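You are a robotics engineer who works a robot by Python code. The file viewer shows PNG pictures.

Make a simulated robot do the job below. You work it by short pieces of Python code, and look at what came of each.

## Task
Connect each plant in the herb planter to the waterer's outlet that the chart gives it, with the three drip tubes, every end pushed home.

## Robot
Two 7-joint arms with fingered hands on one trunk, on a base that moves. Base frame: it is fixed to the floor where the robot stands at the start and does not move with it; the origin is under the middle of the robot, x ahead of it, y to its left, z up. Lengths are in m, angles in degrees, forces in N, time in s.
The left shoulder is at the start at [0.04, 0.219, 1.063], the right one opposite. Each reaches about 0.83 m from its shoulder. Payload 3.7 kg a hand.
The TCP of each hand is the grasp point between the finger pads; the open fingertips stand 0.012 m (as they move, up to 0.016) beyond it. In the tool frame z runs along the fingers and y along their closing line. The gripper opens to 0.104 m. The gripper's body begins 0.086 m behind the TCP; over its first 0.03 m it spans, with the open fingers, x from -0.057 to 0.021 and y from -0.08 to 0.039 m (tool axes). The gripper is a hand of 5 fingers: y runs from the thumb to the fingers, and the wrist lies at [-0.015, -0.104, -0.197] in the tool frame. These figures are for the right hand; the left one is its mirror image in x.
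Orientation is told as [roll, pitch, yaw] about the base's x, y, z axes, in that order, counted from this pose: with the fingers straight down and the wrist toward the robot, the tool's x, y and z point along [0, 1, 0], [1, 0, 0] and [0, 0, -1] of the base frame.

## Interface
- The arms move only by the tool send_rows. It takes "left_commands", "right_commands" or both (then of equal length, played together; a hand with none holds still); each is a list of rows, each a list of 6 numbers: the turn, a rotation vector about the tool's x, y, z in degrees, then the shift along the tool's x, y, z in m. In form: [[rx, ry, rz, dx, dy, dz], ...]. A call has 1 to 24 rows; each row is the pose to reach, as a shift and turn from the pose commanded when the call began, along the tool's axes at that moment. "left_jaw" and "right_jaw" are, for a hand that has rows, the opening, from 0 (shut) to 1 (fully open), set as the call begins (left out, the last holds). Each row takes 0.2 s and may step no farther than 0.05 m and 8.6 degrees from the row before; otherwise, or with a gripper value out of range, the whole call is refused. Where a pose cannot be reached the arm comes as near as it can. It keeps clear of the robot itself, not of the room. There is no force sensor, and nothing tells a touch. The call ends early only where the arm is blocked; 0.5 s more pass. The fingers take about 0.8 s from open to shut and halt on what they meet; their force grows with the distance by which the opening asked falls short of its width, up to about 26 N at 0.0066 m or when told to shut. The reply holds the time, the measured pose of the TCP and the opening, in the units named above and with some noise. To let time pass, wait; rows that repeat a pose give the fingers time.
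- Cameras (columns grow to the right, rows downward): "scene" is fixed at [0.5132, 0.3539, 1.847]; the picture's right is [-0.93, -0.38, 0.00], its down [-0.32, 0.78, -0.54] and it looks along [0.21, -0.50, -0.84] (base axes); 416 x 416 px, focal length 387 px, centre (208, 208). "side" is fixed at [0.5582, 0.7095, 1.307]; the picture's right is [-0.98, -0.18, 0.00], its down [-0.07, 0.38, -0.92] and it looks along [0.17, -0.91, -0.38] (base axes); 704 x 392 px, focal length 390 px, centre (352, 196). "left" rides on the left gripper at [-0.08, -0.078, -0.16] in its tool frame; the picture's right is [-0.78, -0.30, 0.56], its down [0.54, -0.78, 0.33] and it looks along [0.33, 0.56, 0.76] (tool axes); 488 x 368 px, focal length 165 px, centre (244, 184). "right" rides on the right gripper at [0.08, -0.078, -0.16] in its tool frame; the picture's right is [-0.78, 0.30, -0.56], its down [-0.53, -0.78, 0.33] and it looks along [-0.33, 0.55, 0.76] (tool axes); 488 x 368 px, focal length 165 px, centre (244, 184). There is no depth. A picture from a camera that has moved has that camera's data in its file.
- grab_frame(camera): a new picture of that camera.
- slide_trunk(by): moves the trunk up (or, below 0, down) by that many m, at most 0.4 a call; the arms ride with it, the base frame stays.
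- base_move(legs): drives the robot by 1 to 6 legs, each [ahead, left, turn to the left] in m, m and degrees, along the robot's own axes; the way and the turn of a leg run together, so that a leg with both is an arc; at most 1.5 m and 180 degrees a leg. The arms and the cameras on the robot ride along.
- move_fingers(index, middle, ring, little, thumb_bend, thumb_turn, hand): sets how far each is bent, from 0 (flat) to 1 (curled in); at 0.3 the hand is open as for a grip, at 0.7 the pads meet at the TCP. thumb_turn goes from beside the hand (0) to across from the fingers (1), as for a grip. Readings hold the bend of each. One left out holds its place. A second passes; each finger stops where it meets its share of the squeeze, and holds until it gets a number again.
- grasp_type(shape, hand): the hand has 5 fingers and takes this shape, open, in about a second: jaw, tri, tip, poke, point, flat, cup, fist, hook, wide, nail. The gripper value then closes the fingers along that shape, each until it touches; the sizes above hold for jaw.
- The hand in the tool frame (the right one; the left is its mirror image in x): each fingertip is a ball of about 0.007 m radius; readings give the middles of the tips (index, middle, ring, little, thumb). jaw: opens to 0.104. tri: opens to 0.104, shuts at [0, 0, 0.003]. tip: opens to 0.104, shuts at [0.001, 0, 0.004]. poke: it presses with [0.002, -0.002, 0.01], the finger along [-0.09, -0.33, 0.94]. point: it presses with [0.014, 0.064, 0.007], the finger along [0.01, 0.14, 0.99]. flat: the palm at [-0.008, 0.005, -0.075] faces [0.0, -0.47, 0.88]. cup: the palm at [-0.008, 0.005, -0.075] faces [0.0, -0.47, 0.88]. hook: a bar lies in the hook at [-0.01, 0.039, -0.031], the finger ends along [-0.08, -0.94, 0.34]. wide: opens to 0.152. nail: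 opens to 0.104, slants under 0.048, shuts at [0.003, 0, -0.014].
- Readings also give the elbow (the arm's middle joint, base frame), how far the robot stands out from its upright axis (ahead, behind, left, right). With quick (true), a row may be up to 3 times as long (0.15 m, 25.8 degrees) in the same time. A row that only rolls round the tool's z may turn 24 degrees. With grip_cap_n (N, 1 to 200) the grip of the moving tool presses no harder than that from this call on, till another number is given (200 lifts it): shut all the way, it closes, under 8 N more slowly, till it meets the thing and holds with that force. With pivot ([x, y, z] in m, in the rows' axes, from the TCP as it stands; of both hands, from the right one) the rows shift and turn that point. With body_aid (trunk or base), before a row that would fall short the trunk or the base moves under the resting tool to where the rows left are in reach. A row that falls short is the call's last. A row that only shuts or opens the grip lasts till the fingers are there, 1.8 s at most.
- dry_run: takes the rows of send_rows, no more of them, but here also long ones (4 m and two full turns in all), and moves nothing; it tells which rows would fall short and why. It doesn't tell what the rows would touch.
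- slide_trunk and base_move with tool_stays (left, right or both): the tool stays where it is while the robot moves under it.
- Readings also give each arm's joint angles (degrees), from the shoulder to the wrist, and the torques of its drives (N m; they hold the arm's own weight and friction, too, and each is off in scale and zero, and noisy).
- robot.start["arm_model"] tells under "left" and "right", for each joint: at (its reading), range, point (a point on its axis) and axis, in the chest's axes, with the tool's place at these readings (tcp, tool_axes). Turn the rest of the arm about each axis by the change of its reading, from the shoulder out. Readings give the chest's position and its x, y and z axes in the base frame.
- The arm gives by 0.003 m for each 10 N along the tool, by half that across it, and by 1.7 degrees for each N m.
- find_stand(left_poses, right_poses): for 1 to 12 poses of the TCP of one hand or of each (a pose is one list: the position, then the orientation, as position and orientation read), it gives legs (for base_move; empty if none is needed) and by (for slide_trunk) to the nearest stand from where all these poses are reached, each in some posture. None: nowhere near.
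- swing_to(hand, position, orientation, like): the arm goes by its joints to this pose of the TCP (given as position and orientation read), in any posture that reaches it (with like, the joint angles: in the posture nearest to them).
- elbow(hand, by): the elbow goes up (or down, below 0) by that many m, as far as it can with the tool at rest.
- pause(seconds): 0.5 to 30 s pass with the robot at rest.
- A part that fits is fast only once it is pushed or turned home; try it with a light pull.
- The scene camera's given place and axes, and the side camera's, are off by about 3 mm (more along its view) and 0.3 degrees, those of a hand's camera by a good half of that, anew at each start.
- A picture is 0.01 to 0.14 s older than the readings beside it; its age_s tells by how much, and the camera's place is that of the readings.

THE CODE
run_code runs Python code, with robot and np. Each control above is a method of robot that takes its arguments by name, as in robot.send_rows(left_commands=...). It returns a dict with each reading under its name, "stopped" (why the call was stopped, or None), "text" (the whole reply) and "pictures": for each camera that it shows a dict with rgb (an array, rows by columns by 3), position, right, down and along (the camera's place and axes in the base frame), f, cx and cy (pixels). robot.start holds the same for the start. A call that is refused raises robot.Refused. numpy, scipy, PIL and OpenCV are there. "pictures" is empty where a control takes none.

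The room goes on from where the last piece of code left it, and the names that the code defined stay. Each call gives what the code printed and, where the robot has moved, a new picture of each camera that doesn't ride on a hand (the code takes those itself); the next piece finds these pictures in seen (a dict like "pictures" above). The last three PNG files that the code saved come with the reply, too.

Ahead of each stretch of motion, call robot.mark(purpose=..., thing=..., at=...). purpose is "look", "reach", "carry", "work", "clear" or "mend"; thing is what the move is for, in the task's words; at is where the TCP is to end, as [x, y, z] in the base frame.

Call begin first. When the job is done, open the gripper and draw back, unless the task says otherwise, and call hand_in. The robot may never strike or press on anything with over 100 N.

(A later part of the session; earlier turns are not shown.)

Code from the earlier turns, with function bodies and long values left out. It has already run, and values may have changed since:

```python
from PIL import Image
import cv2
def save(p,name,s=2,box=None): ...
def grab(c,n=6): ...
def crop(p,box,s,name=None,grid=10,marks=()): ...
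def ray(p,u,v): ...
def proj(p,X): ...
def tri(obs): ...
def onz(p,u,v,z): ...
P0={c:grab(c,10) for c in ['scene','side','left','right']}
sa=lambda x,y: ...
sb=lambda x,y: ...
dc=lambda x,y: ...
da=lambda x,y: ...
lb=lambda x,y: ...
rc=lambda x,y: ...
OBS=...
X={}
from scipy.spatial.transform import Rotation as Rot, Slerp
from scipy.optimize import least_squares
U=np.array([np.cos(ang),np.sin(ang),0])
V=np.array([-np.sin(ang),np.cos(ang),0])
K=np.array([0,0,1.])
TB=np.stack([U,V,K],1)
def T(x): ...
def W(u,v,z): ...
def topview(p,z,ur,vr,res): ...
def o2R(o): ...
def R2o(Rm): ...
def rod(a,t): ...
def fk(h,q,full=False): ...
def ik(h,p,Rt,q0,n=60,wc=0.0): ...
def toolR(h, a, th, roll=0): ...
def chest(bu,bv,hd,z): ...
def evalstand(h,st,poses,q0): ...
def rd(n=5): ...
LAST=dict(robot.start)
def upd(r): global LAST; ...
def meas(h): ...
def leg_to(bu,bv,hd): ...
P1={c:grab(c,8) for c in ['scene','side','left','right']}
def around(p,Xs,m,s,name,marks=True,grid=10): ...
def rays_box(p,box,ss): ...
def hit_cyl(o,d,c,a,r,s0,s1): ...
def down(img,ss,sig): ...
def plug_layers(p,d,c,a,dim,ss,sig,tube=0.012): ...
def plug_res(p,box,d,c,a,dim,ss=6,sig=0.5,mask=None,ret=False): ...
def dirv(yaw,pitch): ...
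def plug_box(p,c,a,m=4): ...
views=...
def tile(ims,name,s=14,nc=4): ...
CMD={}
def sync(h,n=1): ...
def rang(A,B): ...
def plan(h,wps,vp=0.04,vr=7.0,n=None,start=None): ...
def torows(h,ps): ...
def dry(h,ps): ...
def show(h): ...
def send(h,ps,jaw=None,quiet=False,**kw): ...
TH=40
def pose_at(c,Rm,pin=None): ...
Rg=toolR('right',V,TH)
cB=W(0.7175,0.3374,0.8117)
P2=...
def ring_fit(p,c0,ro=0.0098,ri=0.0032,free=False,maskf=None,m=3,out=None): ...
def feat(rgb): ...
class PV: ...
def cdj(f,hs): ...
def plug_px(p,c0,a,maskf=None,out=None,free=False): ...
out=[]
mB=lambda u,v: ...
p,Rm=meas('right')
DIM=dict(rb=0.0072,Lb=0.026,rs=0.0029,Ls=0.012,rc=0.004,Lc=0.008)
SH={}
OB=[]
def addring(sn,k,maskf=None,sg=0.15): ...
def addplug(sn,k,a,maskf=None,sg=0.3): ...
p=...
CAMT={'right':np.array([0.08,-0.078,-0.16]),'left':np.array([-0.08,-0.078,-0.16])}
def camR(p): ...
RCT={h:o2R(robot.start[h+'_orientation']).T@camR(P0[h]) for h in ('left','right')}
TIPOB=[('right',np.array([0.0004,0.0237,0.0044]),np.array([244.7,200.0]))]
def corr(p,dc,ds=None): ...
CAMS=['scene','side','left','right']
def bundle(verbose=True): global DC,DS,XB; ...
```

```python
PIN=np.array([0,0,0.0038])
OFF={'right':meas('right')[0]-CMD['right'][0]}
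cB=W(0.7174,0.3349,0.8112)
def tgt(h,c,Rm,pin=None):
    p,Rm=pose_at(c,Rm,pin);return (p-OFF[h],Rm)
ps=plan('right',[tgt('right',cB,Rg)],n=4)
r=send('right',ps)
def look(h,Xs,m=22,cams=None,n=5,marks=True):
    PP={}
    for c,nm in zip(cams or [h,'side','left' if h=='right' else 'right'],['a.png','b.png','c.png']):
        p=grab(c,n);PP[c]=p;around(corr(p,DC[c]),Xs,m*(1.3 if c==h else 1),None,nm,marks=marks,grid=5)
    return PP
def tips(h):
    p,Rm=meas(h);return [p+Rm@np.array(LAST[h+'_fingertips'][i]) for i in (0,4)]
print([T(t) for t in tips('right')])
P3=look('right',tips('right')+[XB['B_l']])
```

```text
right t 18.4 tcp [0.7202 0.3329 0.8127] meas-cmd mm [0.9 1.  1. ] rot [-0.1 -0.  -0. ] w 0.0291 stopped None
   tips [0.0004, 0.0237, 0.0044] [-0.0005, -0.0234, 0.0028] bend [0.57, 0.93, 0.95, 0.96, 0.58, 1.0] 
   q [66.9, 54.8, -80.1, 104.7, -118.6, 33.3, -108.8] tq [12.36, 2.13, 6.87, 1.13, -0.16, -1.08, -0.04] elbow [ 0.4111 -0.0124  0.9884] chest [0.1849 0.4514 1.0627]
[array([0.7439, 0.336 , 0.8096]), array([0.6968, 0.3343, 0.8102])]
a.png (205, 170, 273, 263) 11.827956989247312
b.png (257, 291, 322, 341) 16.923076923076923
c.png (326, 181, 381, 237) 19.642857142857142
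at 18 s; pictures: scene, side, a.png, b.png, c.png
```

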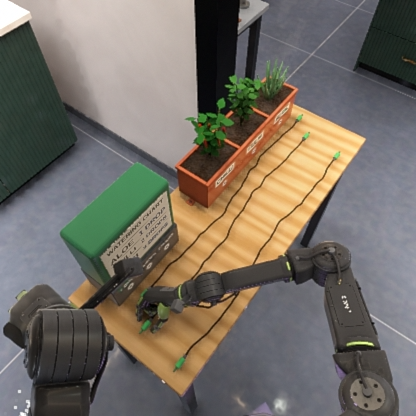

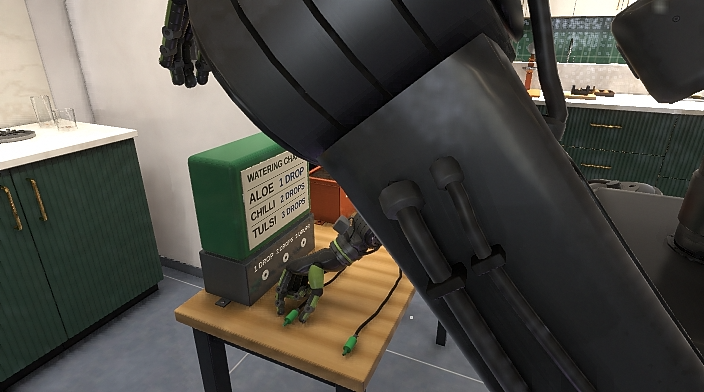

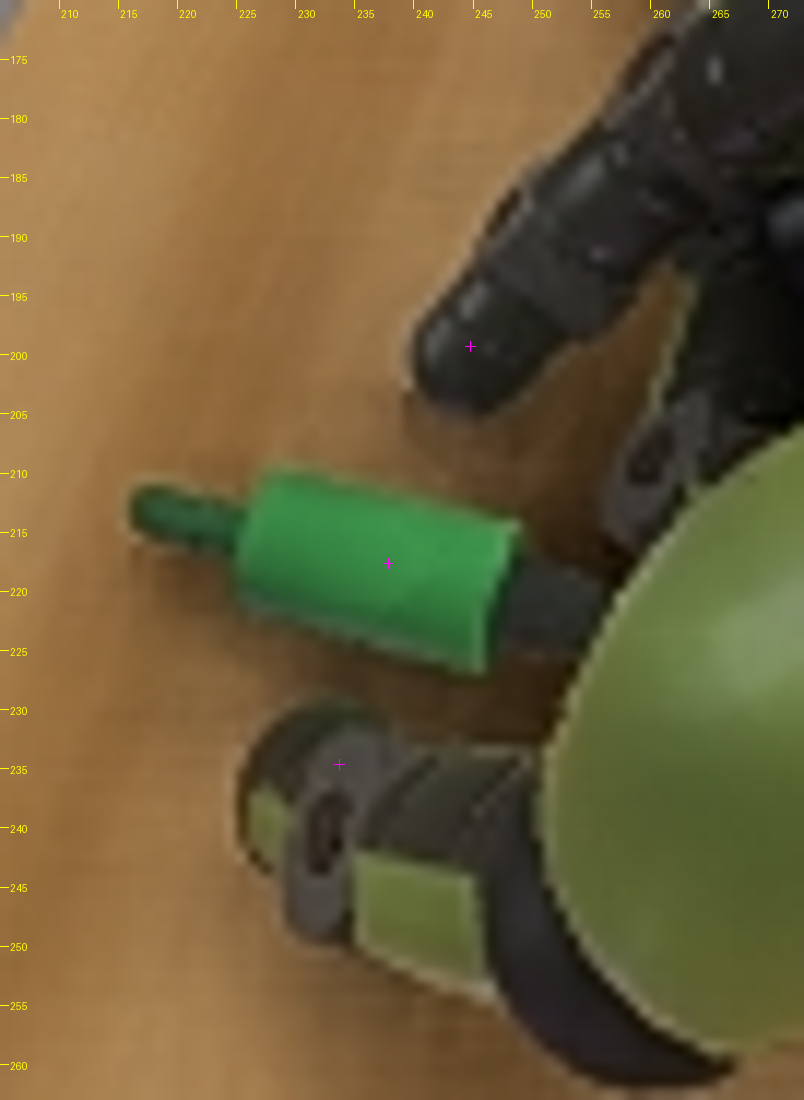

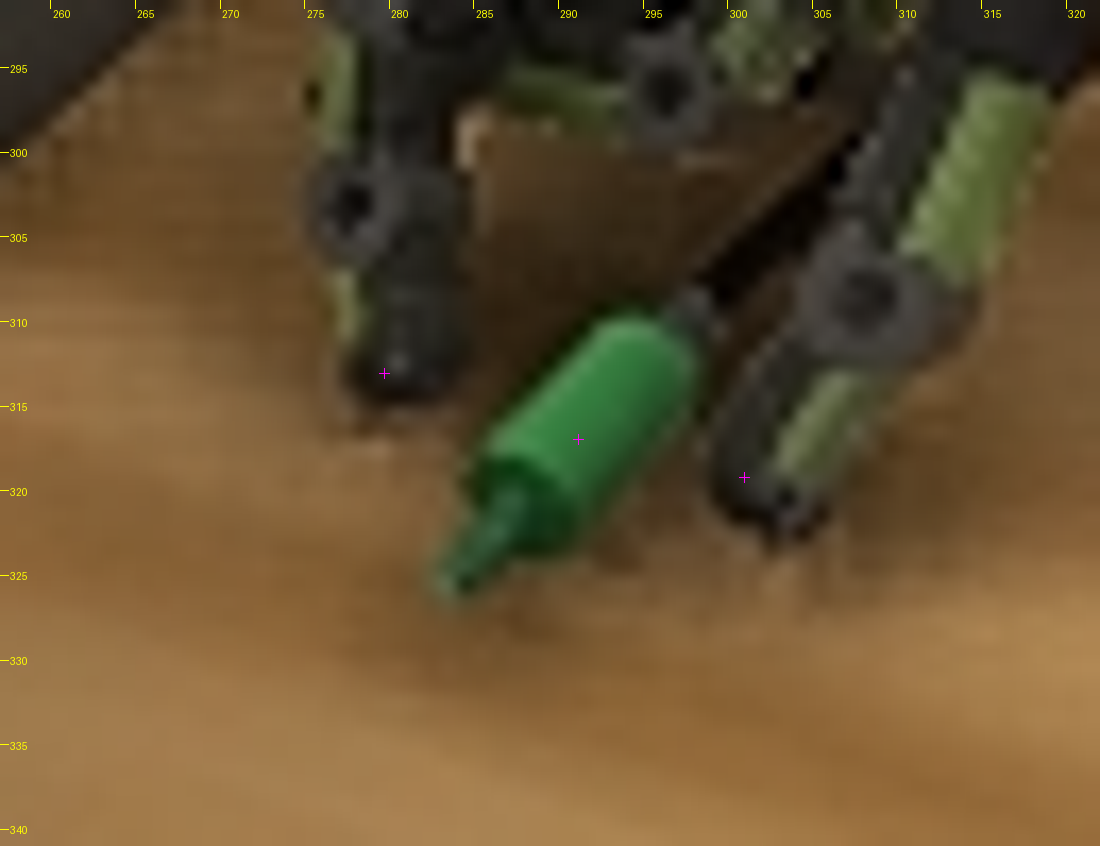

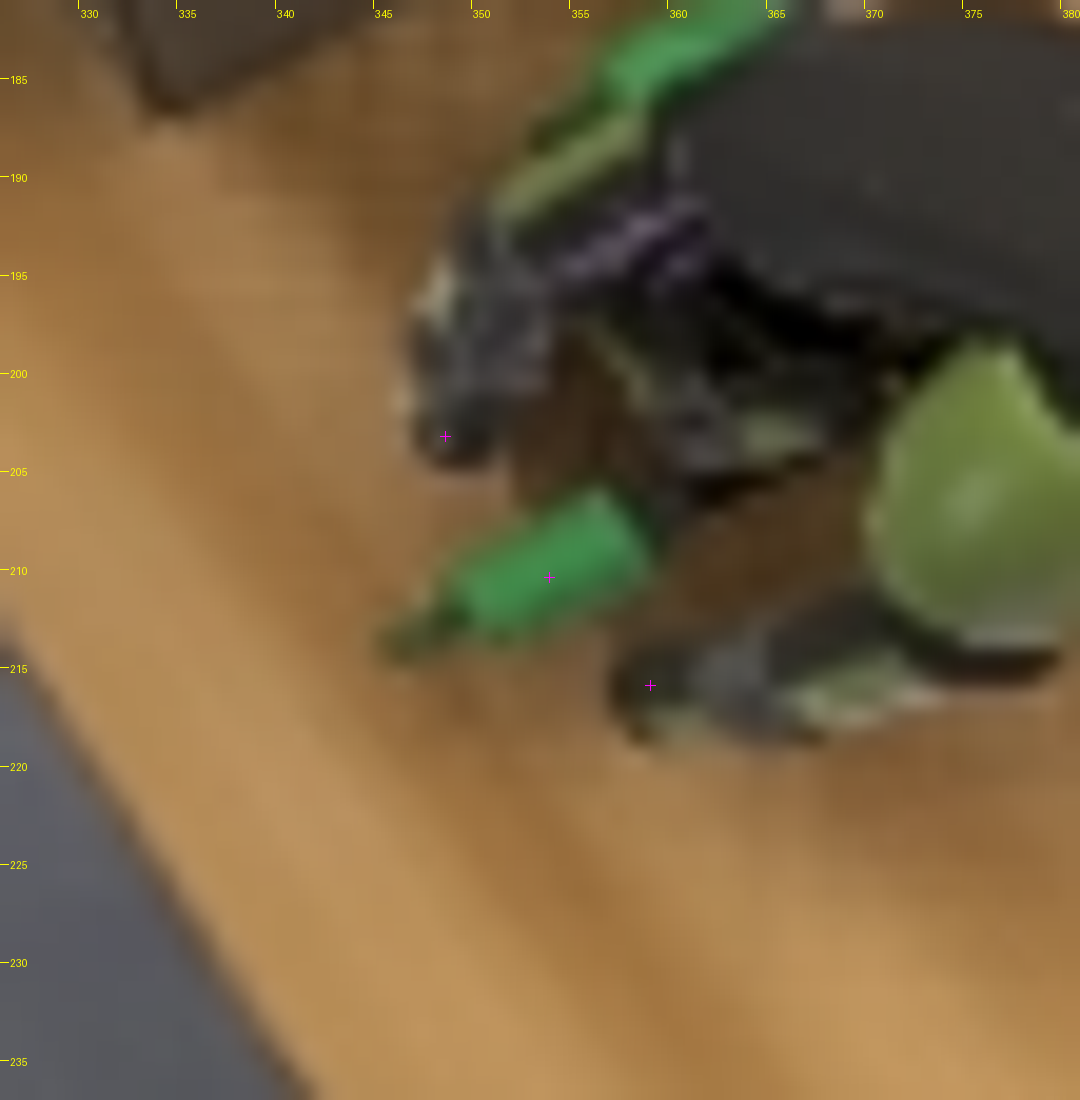

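```python
p,Rm=CMD['right']
r=send('right',[(p+W(-0.0007,0.001,-0.0022),Rm)])
r=send('right',[CMD['right']],jaw=0,grip_cap_n=20)
P4=look('right',tips('right')+[XB['B_l']])
```

```text
right t 19.1 tcp [0.7175 0.3329 0.8125] meas-cmd mm [-1.1 -0.   3. ] rot [-0.1 -0.1 -0. ] w 0.0295 stopped None
   tips [0.0004, 0.0237, 0.0044] [-0.0005, -0.0234, 0.0028] bend [0.56, 0.93, 0.95, 0.96, 0.59, 1.0] 
   q [66.7, 54.8, -80.1, 104.9, -119.0, 33.2, -108.5] tq [11.31, 1.83, 5.4, 1.79, 0.03, -0.58, -0.13] elbow [ 0.4082 -0.0142  0.9882] chest [0.1846 0.4513 1.0627]
right t 19.8 tcp [0.7176 0.3335 0.813 ] meas-cmd mm [-1.   0.6  3.5] rot [0.1 0.  0.1] w 0.0113 stopped None
   tips [0.0, 0.0131, 0.0045] [0.0009, -0.0174, 0.0037] bend [0.63, 0.93, 0.95, 0.96, 0.64, 1.0] 
   q [66.6, 54.8, -80.0, 104.9, -119.1, 33.2, -108.4] tq [10.82, 2.45, 5.57, 1.24, -0.22, -0.53, -0.07] elbow [ 0.4079 -0.0162  0.9857] chest [0.1846 0.4515 1.0627]
a.png (205, 177, 271, 257) 13.75
b.png (263, 293, 320, 341) 19.29824561403509
c.png (329, 184, 379, 237) 20.754716981132077
at 20 s; pictures: scene, side, a.png, b.png, c.png
```

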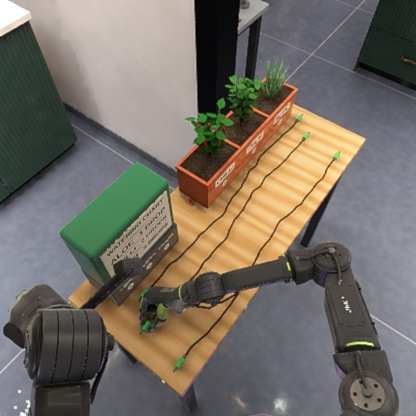

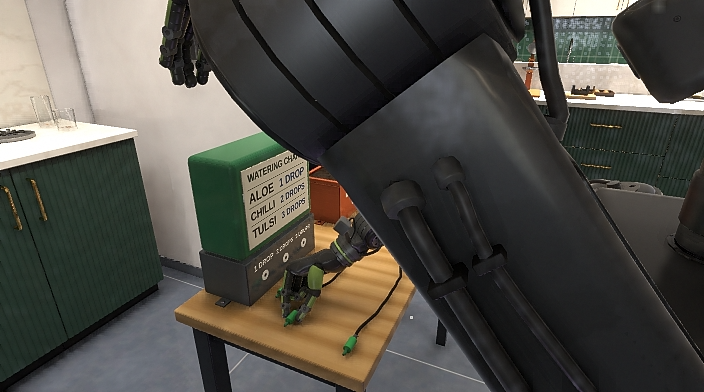

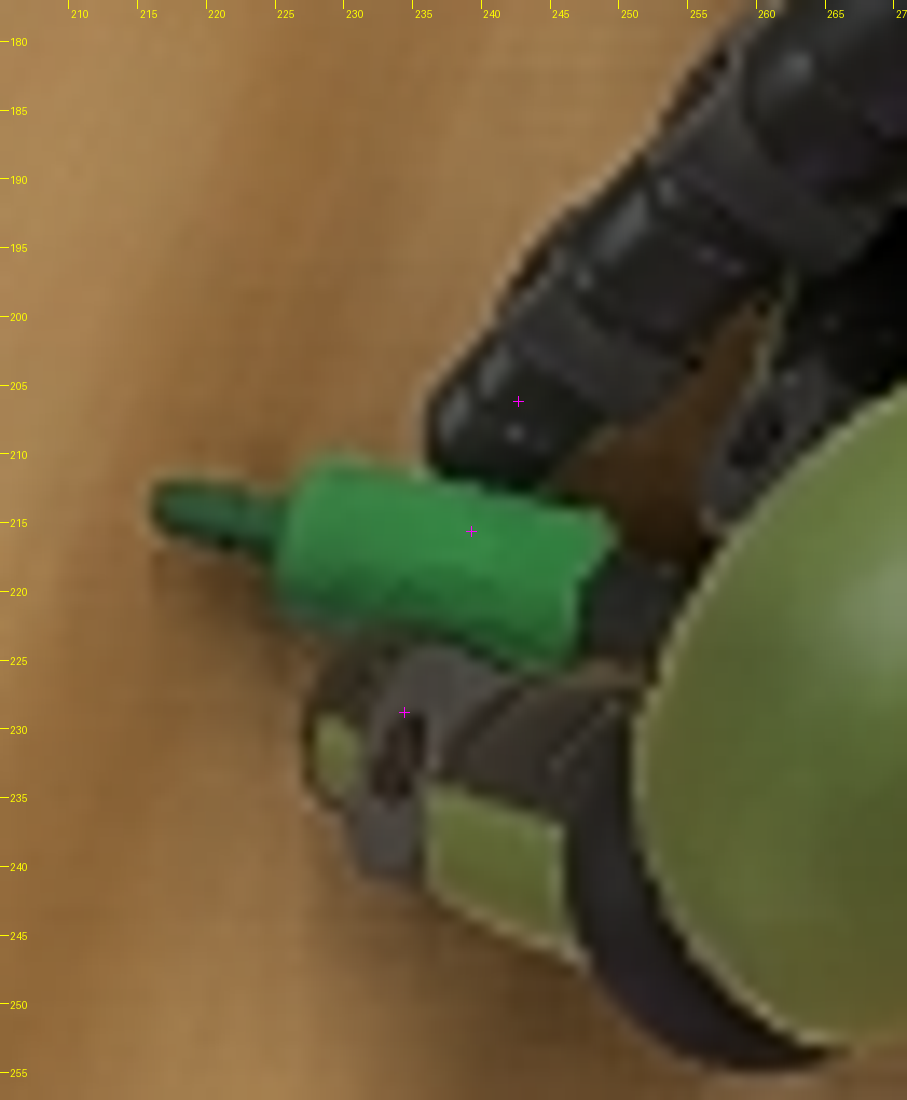

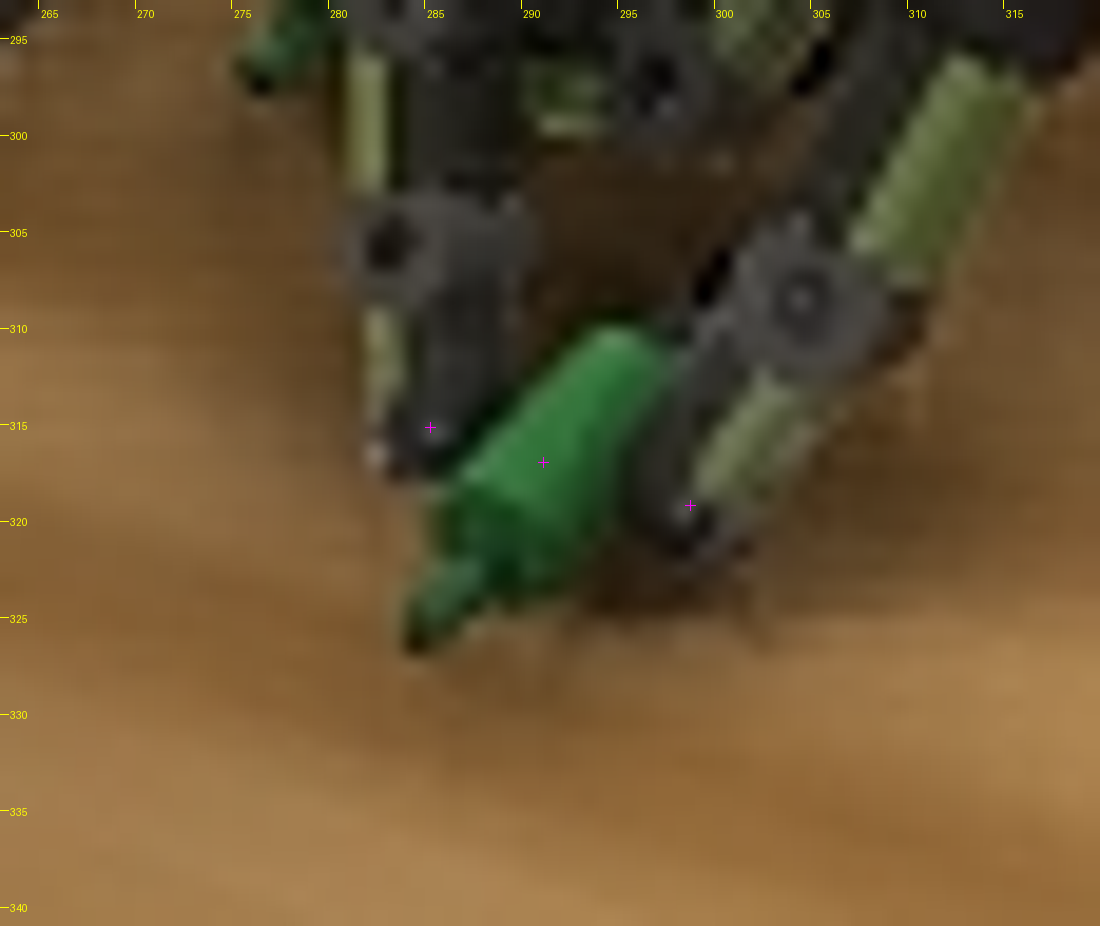

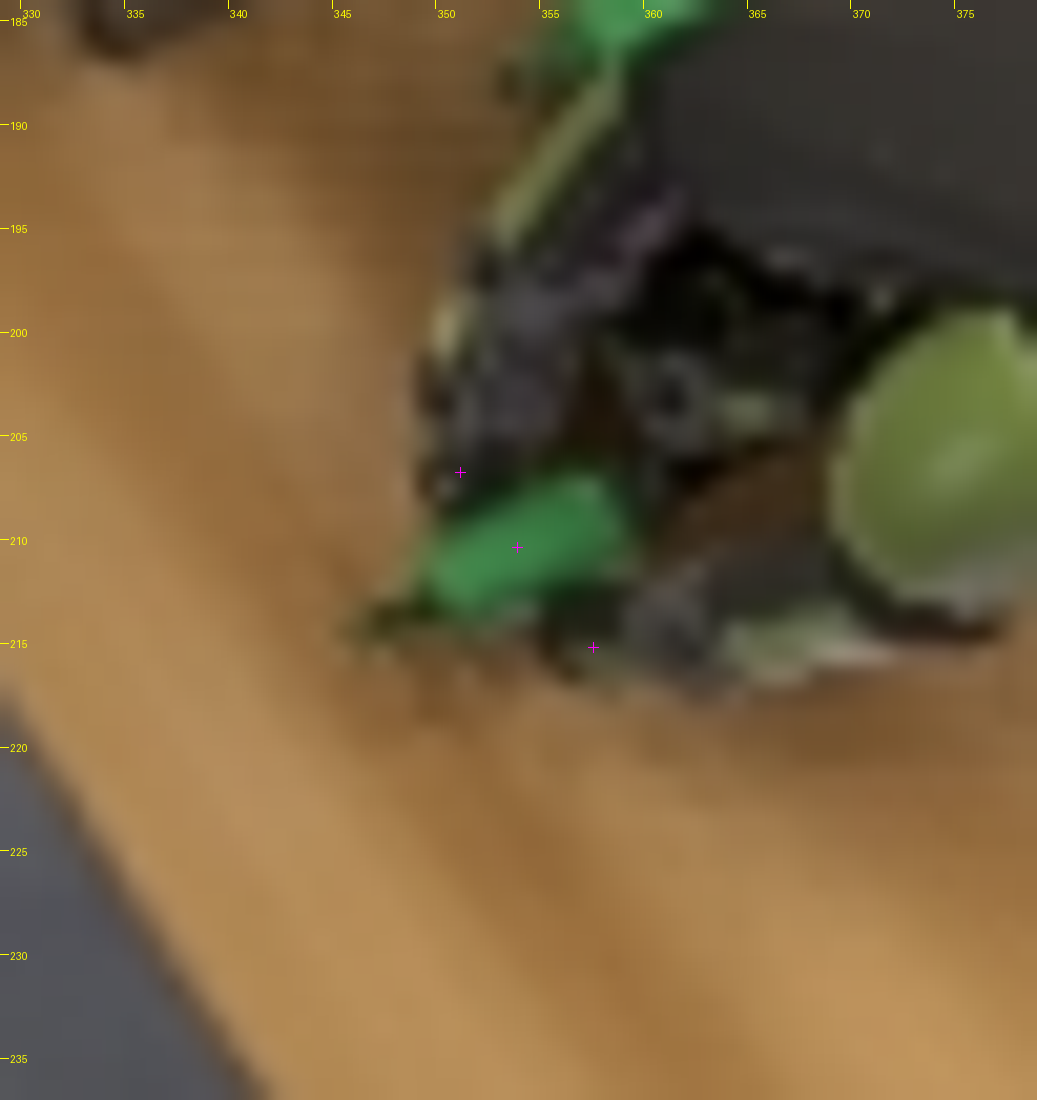

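```python
OFF['right']=W(-0.0006,0.0006,0.0015)
def yawv(deg): return dirv(np.radians(deg),0)
PINg=np.array([0.0005,-0.001,0.004])
port=XB['w3']
pre=port-U*0.038
p,Rm=CMD['right']
wps=[(p+W(-0.002,-0.004,0.025),Rm),tgt('right',W(0.725,0.25,0.868),toolR('right',yawv(50),TH),PINg),tgt('right',W(0.748,0.15,0.855),toolR('right',yawv(6),TH),PINg),tgt('right',pre,toolR('right',U,TH),PINg)]
ps=plan('right',wps,vp=0.03,vr=6.5)
r=dry('right',ps)
if 'every row is in reach' in r['text']:
    robot.mark(purpose='carry',thing='middle drip tube end to the 3 drops outlet',at=wps[-1][0].round(3).tolist())
    r=send('right',ps)
    P5=look('right',tips('right')+[port],m=18)
```

```text
17 rows; every row is in reach
right fingertips at the last pose, as now bent (base frame): [[0.779, -0.076, 0.847], [0.744, -0.051, 0.881], [0.728, -0.044, 0.876], [0.715, -0.039, 0.874], [0.786, -0.05, 0.848]]
right t 23.9 tcp [0.7677 0.1362 0.8501] meas-cmd mm [-2.3  0.6  0.3] rot [ 0.1  0.2 -0.1] w 0.0074 stopped None
   tips [0.0012, 0.0087, 0.0055] [0.0015, -0.0151, 0.0034] bend [0.66, 1.0, 1.0, 1.0, 0.65, 1.0] 
   q [73.5, 47.7, -80.8, 103.2, -152.6, 101.1, -26.2] tq [13.48, 1.44, 6.35, 0.78, -0.78, 0.18, 0.05] elbow [0.4436 0.0112 1.0015] chest [0.1851 0.4514 1.0614]
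a.png (184, 186, 264, 252) 13.75
b.png (285, 224, 337, 266) 21.153846153846153
c.png (383, 128, 434, 176) 21.568627450980394
at 24 s; pictures: scene, side, a.png, b.png, c.png
```

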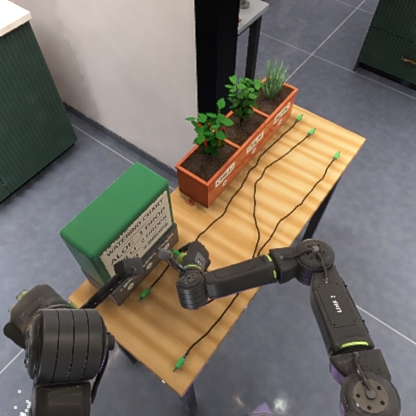

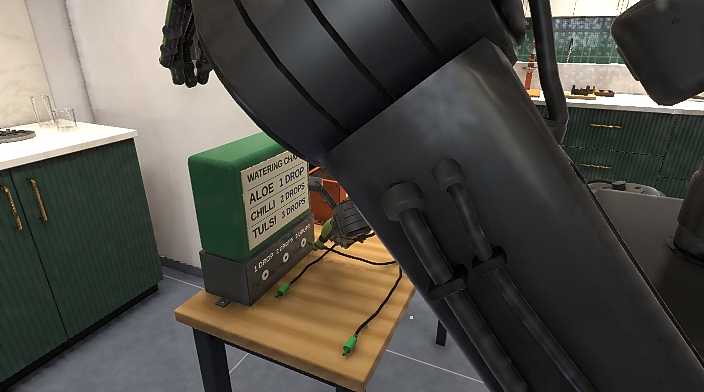

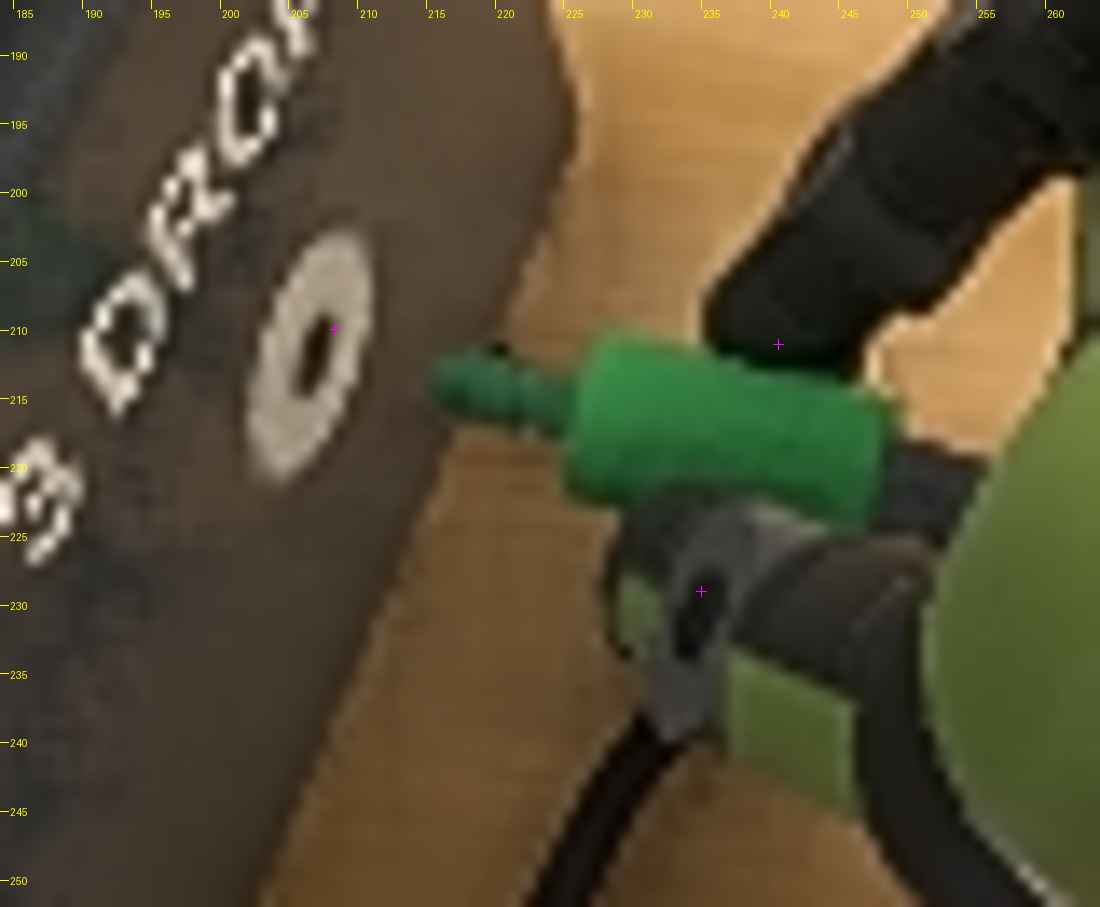

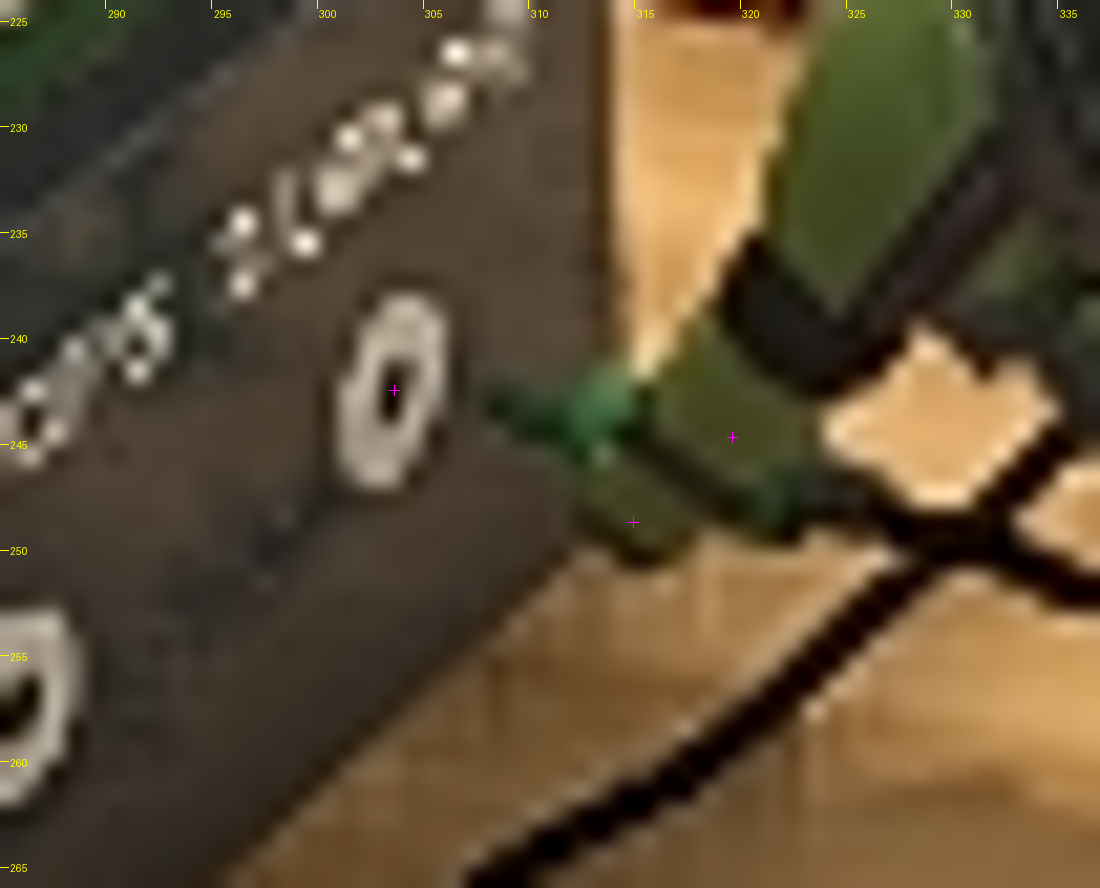

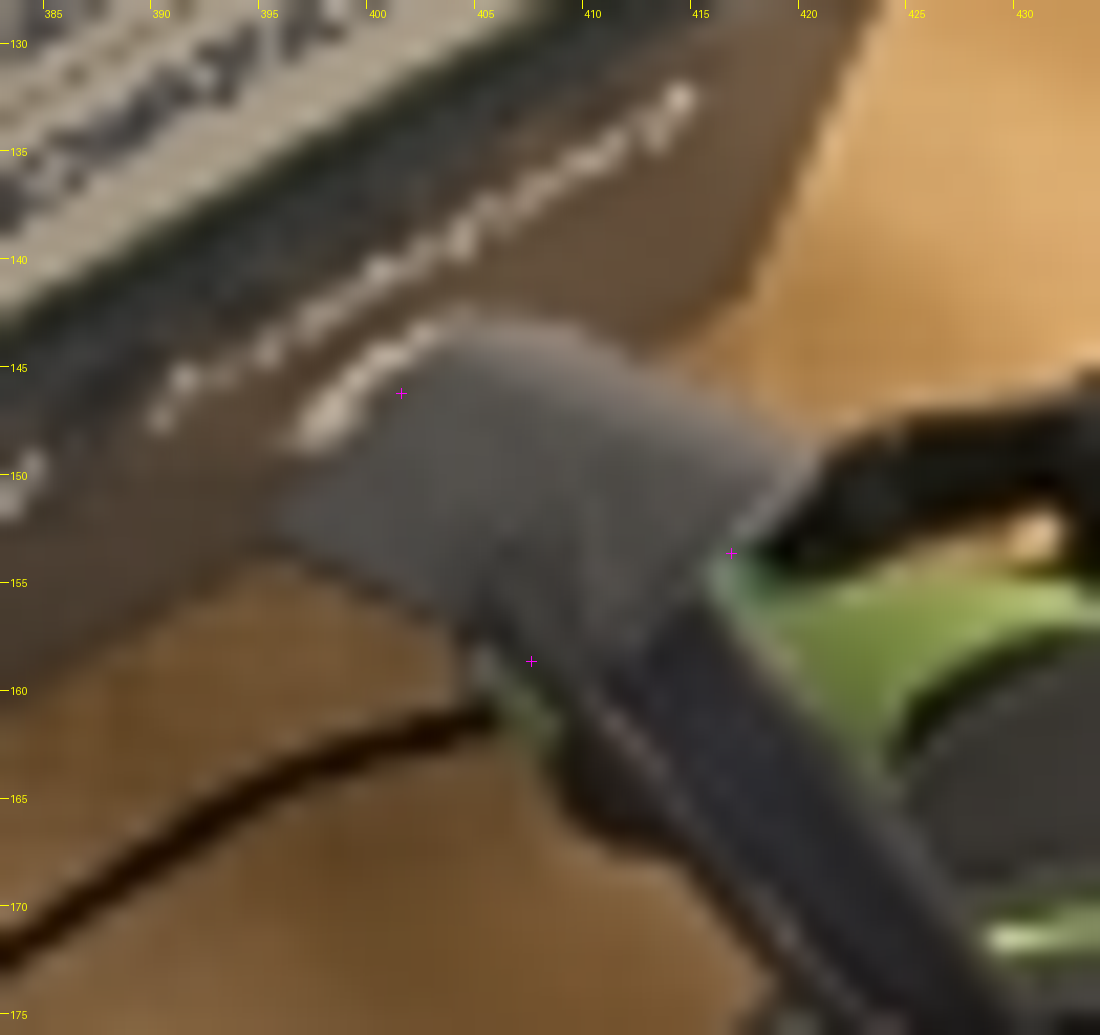

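```python
def anchor(p,c,k,maskf=None):
    # shift the camera across its view so that port k falls on its ring
    p=corr(p,DC[c]);px,x,e=ring_fit(p,XB[k],0.011,0.0037,maskf=maskf,m=4)
    q=dict(p,position=p['position'].copy())
    for _ in range(2):
        d=proj(q,XB[k])-px;mm=((XB[k]-q['position'])@q['along'])/q['f'];q['position']=q['position']+(q['right']*d[0]+q['down']*d[1])*mm
    print(c,'ring px',px.round(2),'shift mm',np.round((q['position']-p['position'])@TB*1e3,1),'rms',round(e,1))
    return q
def outline(p,c,a,name,m=14,s=None,extra=()):
    px=proj(p,np.array([c+a*0.04,c-a*0.02]));box=(int(px[:,0].min()-m),int(px[:,1].min()-m),int(px[:,0].max()+m),int(px[:,1].max()+m))
    s=s or int(1000/(box[2]-box[0]));im=np.array(crop(p,box,s,None,5,marks=[proj(p,e) for e in extra]))
    d=rays_box(p,box,s);hb=DIM['Lb']/2
    for r_,s0,s1 in ((DIM['rb'],-hb,hb),(DIM['rs'],hb,hb+DIM['Ls'])):
        mk=np.isfinite(hit_cyl(p['position'],d,c,a,r_,s0,s1)[0]).astype('u1');cs,_=cv2.findContours(mk,cv2.RETR_LIST,cv2.CHAIN_APPROX_NONE);cv2.drawContours(im,cs,-1,(255,255,255),1)
    Image.fromarray(im).save(name)
ch=anchor(P5['right'],'right','w3',lambda u,v:u<214);cs=anchor(P5['side'],'side','w3',lambda u,v:u<307.5)
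tp,e=tri([(ch,215.3,213.5),(cs,307.7,242.7)]);print('tip rel',np.round((tp-port)@TB*1e3,1),e)
# plug dims from the close view on the table
out=[];print(plug_px(corr(P3['right'],DC['right']),XB['B_l'],V,lambda u,v:(v<228.5)&(u<251)&(v>206),free=True,out=out))
def fit_plug(vs,c0,a0,prior=None,out=None):
    pvs=[PV(p,c0,a0,mk,m=5,sig=sg) for p,mk,sg,w in vs];y0=np.arctan2(a0@V,a0@U);p0=np.arcsin(a0@K)
    un=lambda x:(c0+TB@x[:3]*1e-3,dirv(y0+np.radians(x[3]),p0+np.radians(x[4])))
    pr=np.array(prior if prior is not None else [4,4,4,8,6.])
    f=lambda x:np.concatenate([pv.res(*un(x))*v[3]/8 for pv,v in zip(pvs,vs)]+[x/pr])
    so=least_squares(f,np.zeros(5),cdj(f,[.25,.25,.25,1,1]),max_nfev=15)
    C=np.linalg.inv(so.jac.T@so.jac)
    if out is not None:
        for pv in pvs: out+=[np.repeat(i[...,None],3,2)*2+40 for i in (pv.y*pv.w,pv.res(*un(so.x),ret=True)*pv.w)]
    print('fit',so.x.round(2),'sd',np.sqrt(np.diag(C)).round(2))
    return un(so.x)
mh=lambda u,v:(u<251)&(u>212)&(v<np.where(u<229,226,220.5+np.clip(u-237,0,9)*0.35))&(v>206)
ms=lambda u,v:(u>306.6)&(u<315)&(v<245.5+np.clip(312-u,0,3))&(v>238)
out=[]
c,a=fit_plug([(ch,mh,0.8,1),(cs,ms,0.8,1.5)],tp-U*0.025,U,out=out)
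print('tip rel',np.round((c+a*0.025-port)@TB*1e3,1),'axis',T(a))
outline(ch,c,a,'a.png',extra=[port]);outline(cs,c,a,'b.png',m=8,extra=[port]);tile(out,'c.png',12,2)
```

```text
right ring px [206.86 211.74] shift mm [-1.4 -2.3  1.2] rms 9.0
side ring px [303.59 242.48] shift mm [-0.1 -0.1  0.1] rms 10.7
tip rel [-12.    0.6   2.5] [array([-0.08,  0.01]), array([0.04, 0.01])]
(array([237.52728653, 218.22352757]), array([-0.32306964,  0.54062245, -0.25376264,  7.67979822, 25.82260627,
        2.52473732, 13.25917306]), np.float64(2.6734999538014628))
fit [-1.59 -1.98 -2.51  4.14  7.35] sd [0.25 0.27 0.57 0.44 0.74]
tip rel [-13.8   0.4   3.2] axis [0.9892 0.0716 0.1278]
at 24 s; pictures: a.png, b.png, c.png
```

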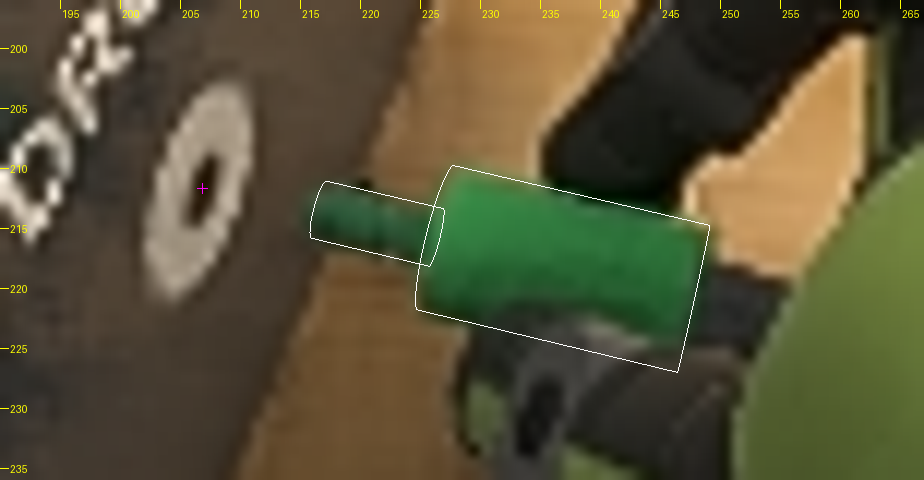

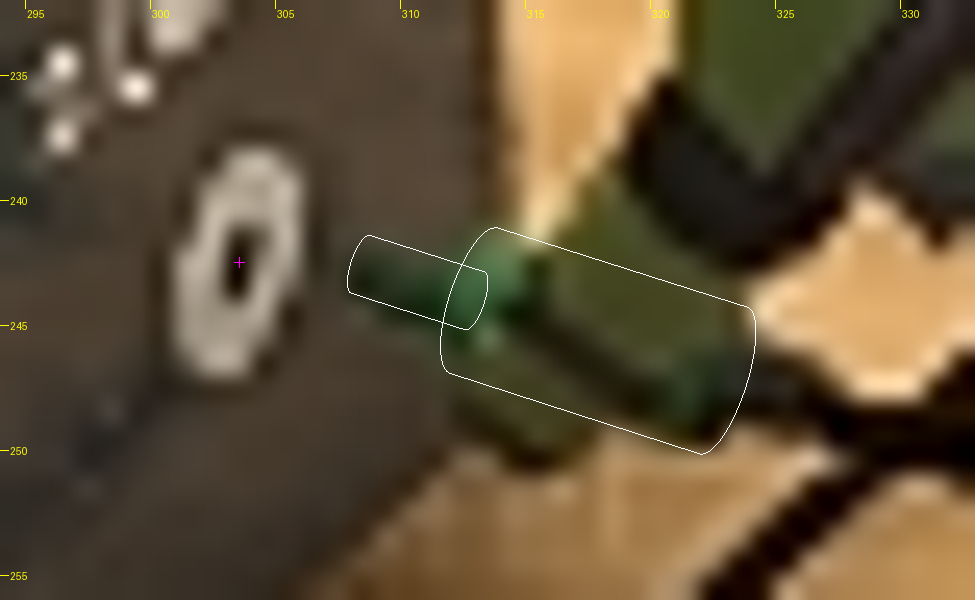

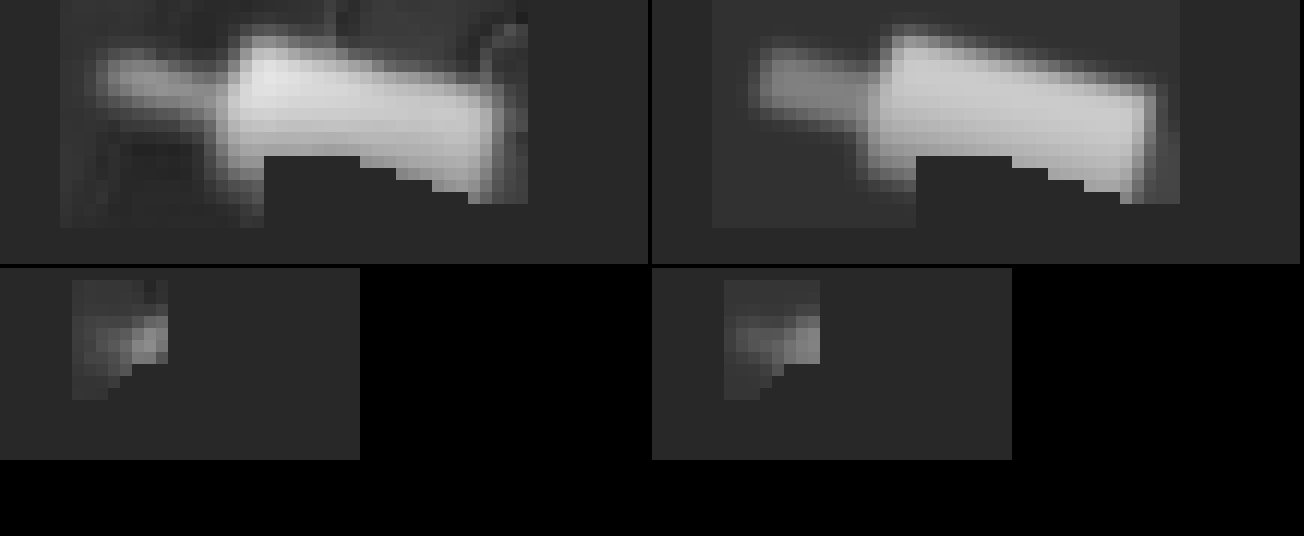

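```python
DIM=dict(rb=0.0075,Lb=0.026,rs=0.0027,Ls=0.0128,rc=0.0038,Lc=0.008)
TIPL=0.0258
def about(pose,piv,yaw,pitch,shift):
    Rc=rod(K,np.radians(yaw))@rod(-V,np.radians(pitch))   # pitch>0 lifts the tip
    return (piv+Rc@(pose[0]-piv)+shift,Rc@pose[1])
tipw=port+W(-0.0125,0.0005,0.0026)
g=about(CMD['right'],tipw,-2.5,-4,W(0.009,-0.0005,-0.0026))
robot.mark(purpose='carry',thing='middle drip tube end to the 3 drops outlet',at=g[0].round(3).tolist())
r=send('right',plan('right',[g],n=3))
P6=look('right',[port,port-U*0.04],m=12,cams=['right','side'],n=8,marks=False)
```

```text
right t 25.1 tcp [0.7774 0.1364 0.8491] meas-cmd mm [-1.5  0.1 -0.1] rot [0.11 0.2  0.1 ] w 0.0074 stopped None
   tips [0.0012, 0.0087, 0.0055] [0.0015, -0.0151, 0.0034] bend [0.66, 1.0, 1.0, 1.0, 0.65, 1.0] 
   q [78.8, 44.5, -85.9, 97.4, -146.3, 101.6, -26.0] tq [14.55, 1.63, 6.36, 0.54, -0.74, 0.11, -0.02] elbow [0.4618 0.0255 1.0182] chest [0.1857 0.4516 1.0632]
a.png (198, 194, 261, 233) 17.46031746031746
b.png (291, 230, 330, 257) 28.205128205128204
at 25 s; pictures: scene, side, a.png, b.png
```

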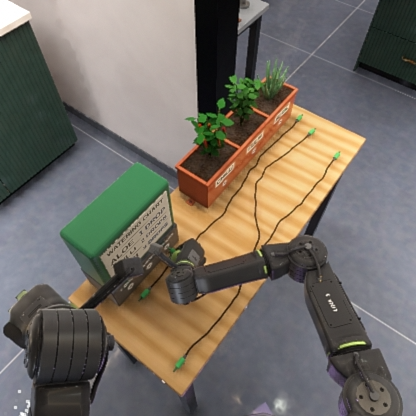

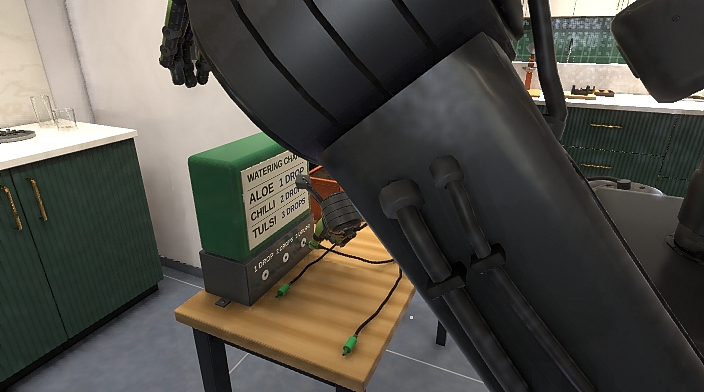

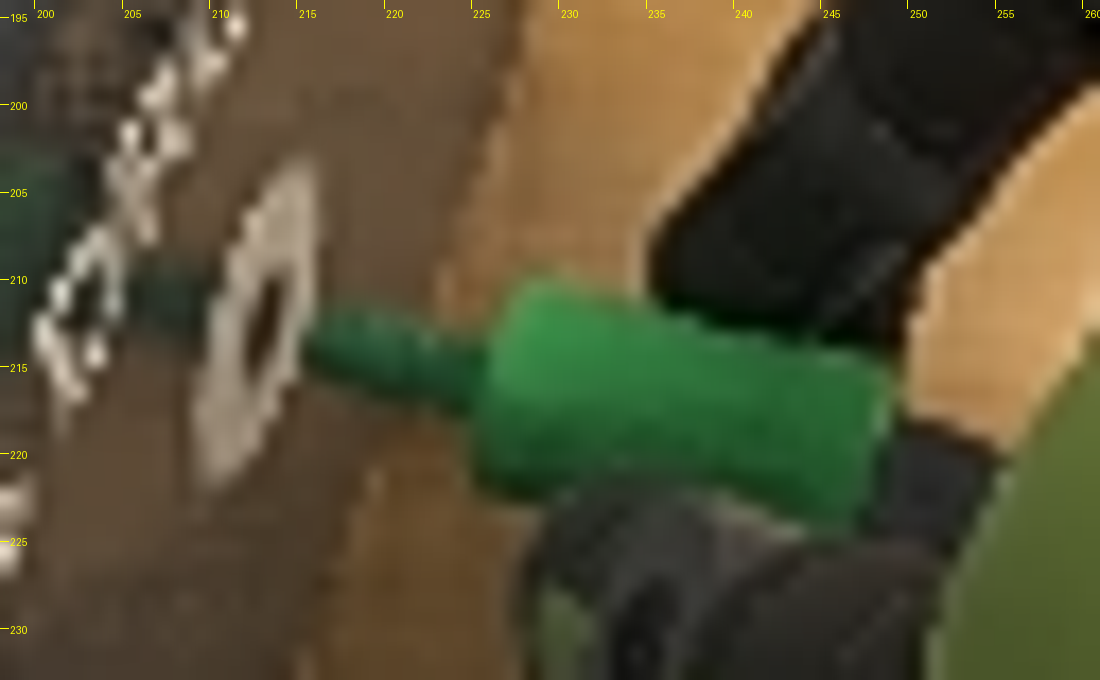

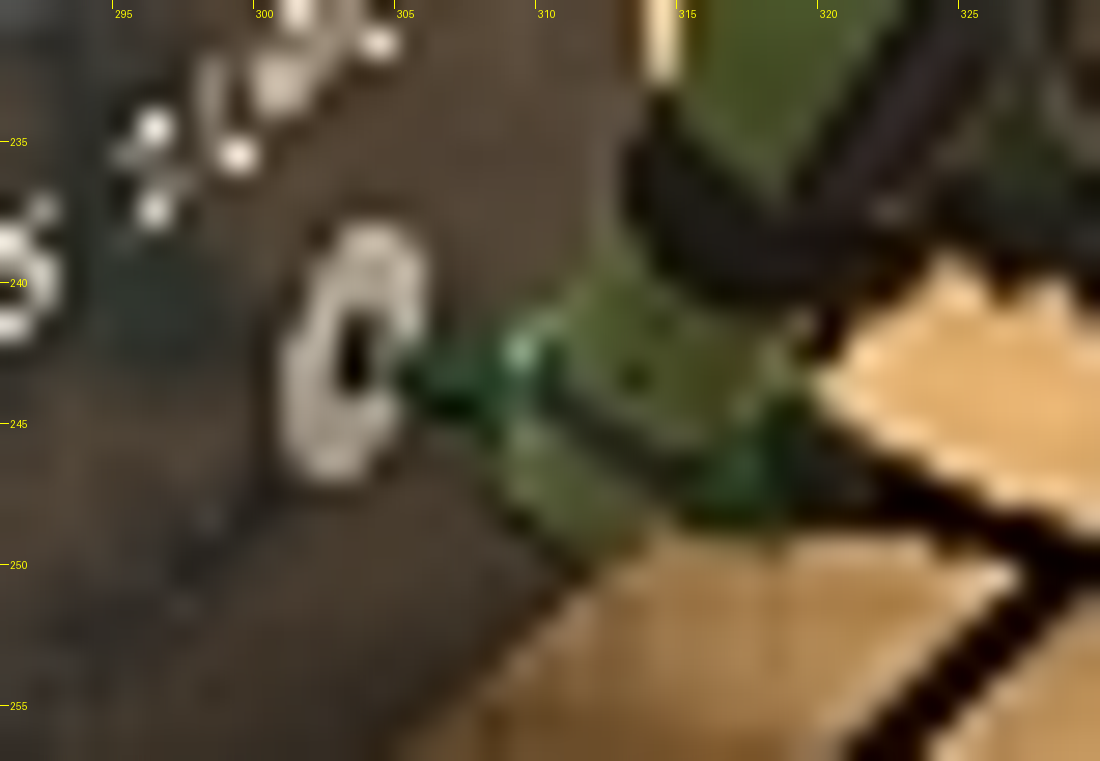

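```python
p,Rm=CMD['right']
robot.mark(purpose='work',thing='push the tube end into the 3 drops outlet',at=(p+U*0.018).round(3).tolist())
r=send('right',[(p+W(0.002,0,0.0005),Rm),(p+W(0.0055,0,0.0005),Rm),(p+W(0.009,0,0.0005),Rm)])
P7=look('right',[port,port-U*0.04],m=12,cams=['right','side'],n=6,marks=False)
```

```text
right t 26.4 tcp [0.7856 0.1366 0.8512] meas-cmd mm [-2.3  0.3  1.5] rot [-0.1  0.1 -0.2] w 0.0076 stopped None
   tips [0.0007, 0.0082, 0.0038] [0.0016, -0.014, 0.0028] bend [0.67, 1.0, 1.0, 1.0, 0.65, 1.0] 
   q [81.7, 43.5, -89.6, 95.1, -144.2, 99.5, -25.2] tq [15.39, 0.02, 6.51, -0.02, -1.12, -0.35, 0.07] elbow [0.4639 0.0268 1.0309] chest [0.1852 0.4517 1.0637]
a.png (203, 197, 267, 236) 17.1875
b.png (291, 230, 330, 257) 28.205128205128204
at 26 s; pictures: scene, side, a.png, b.png
```

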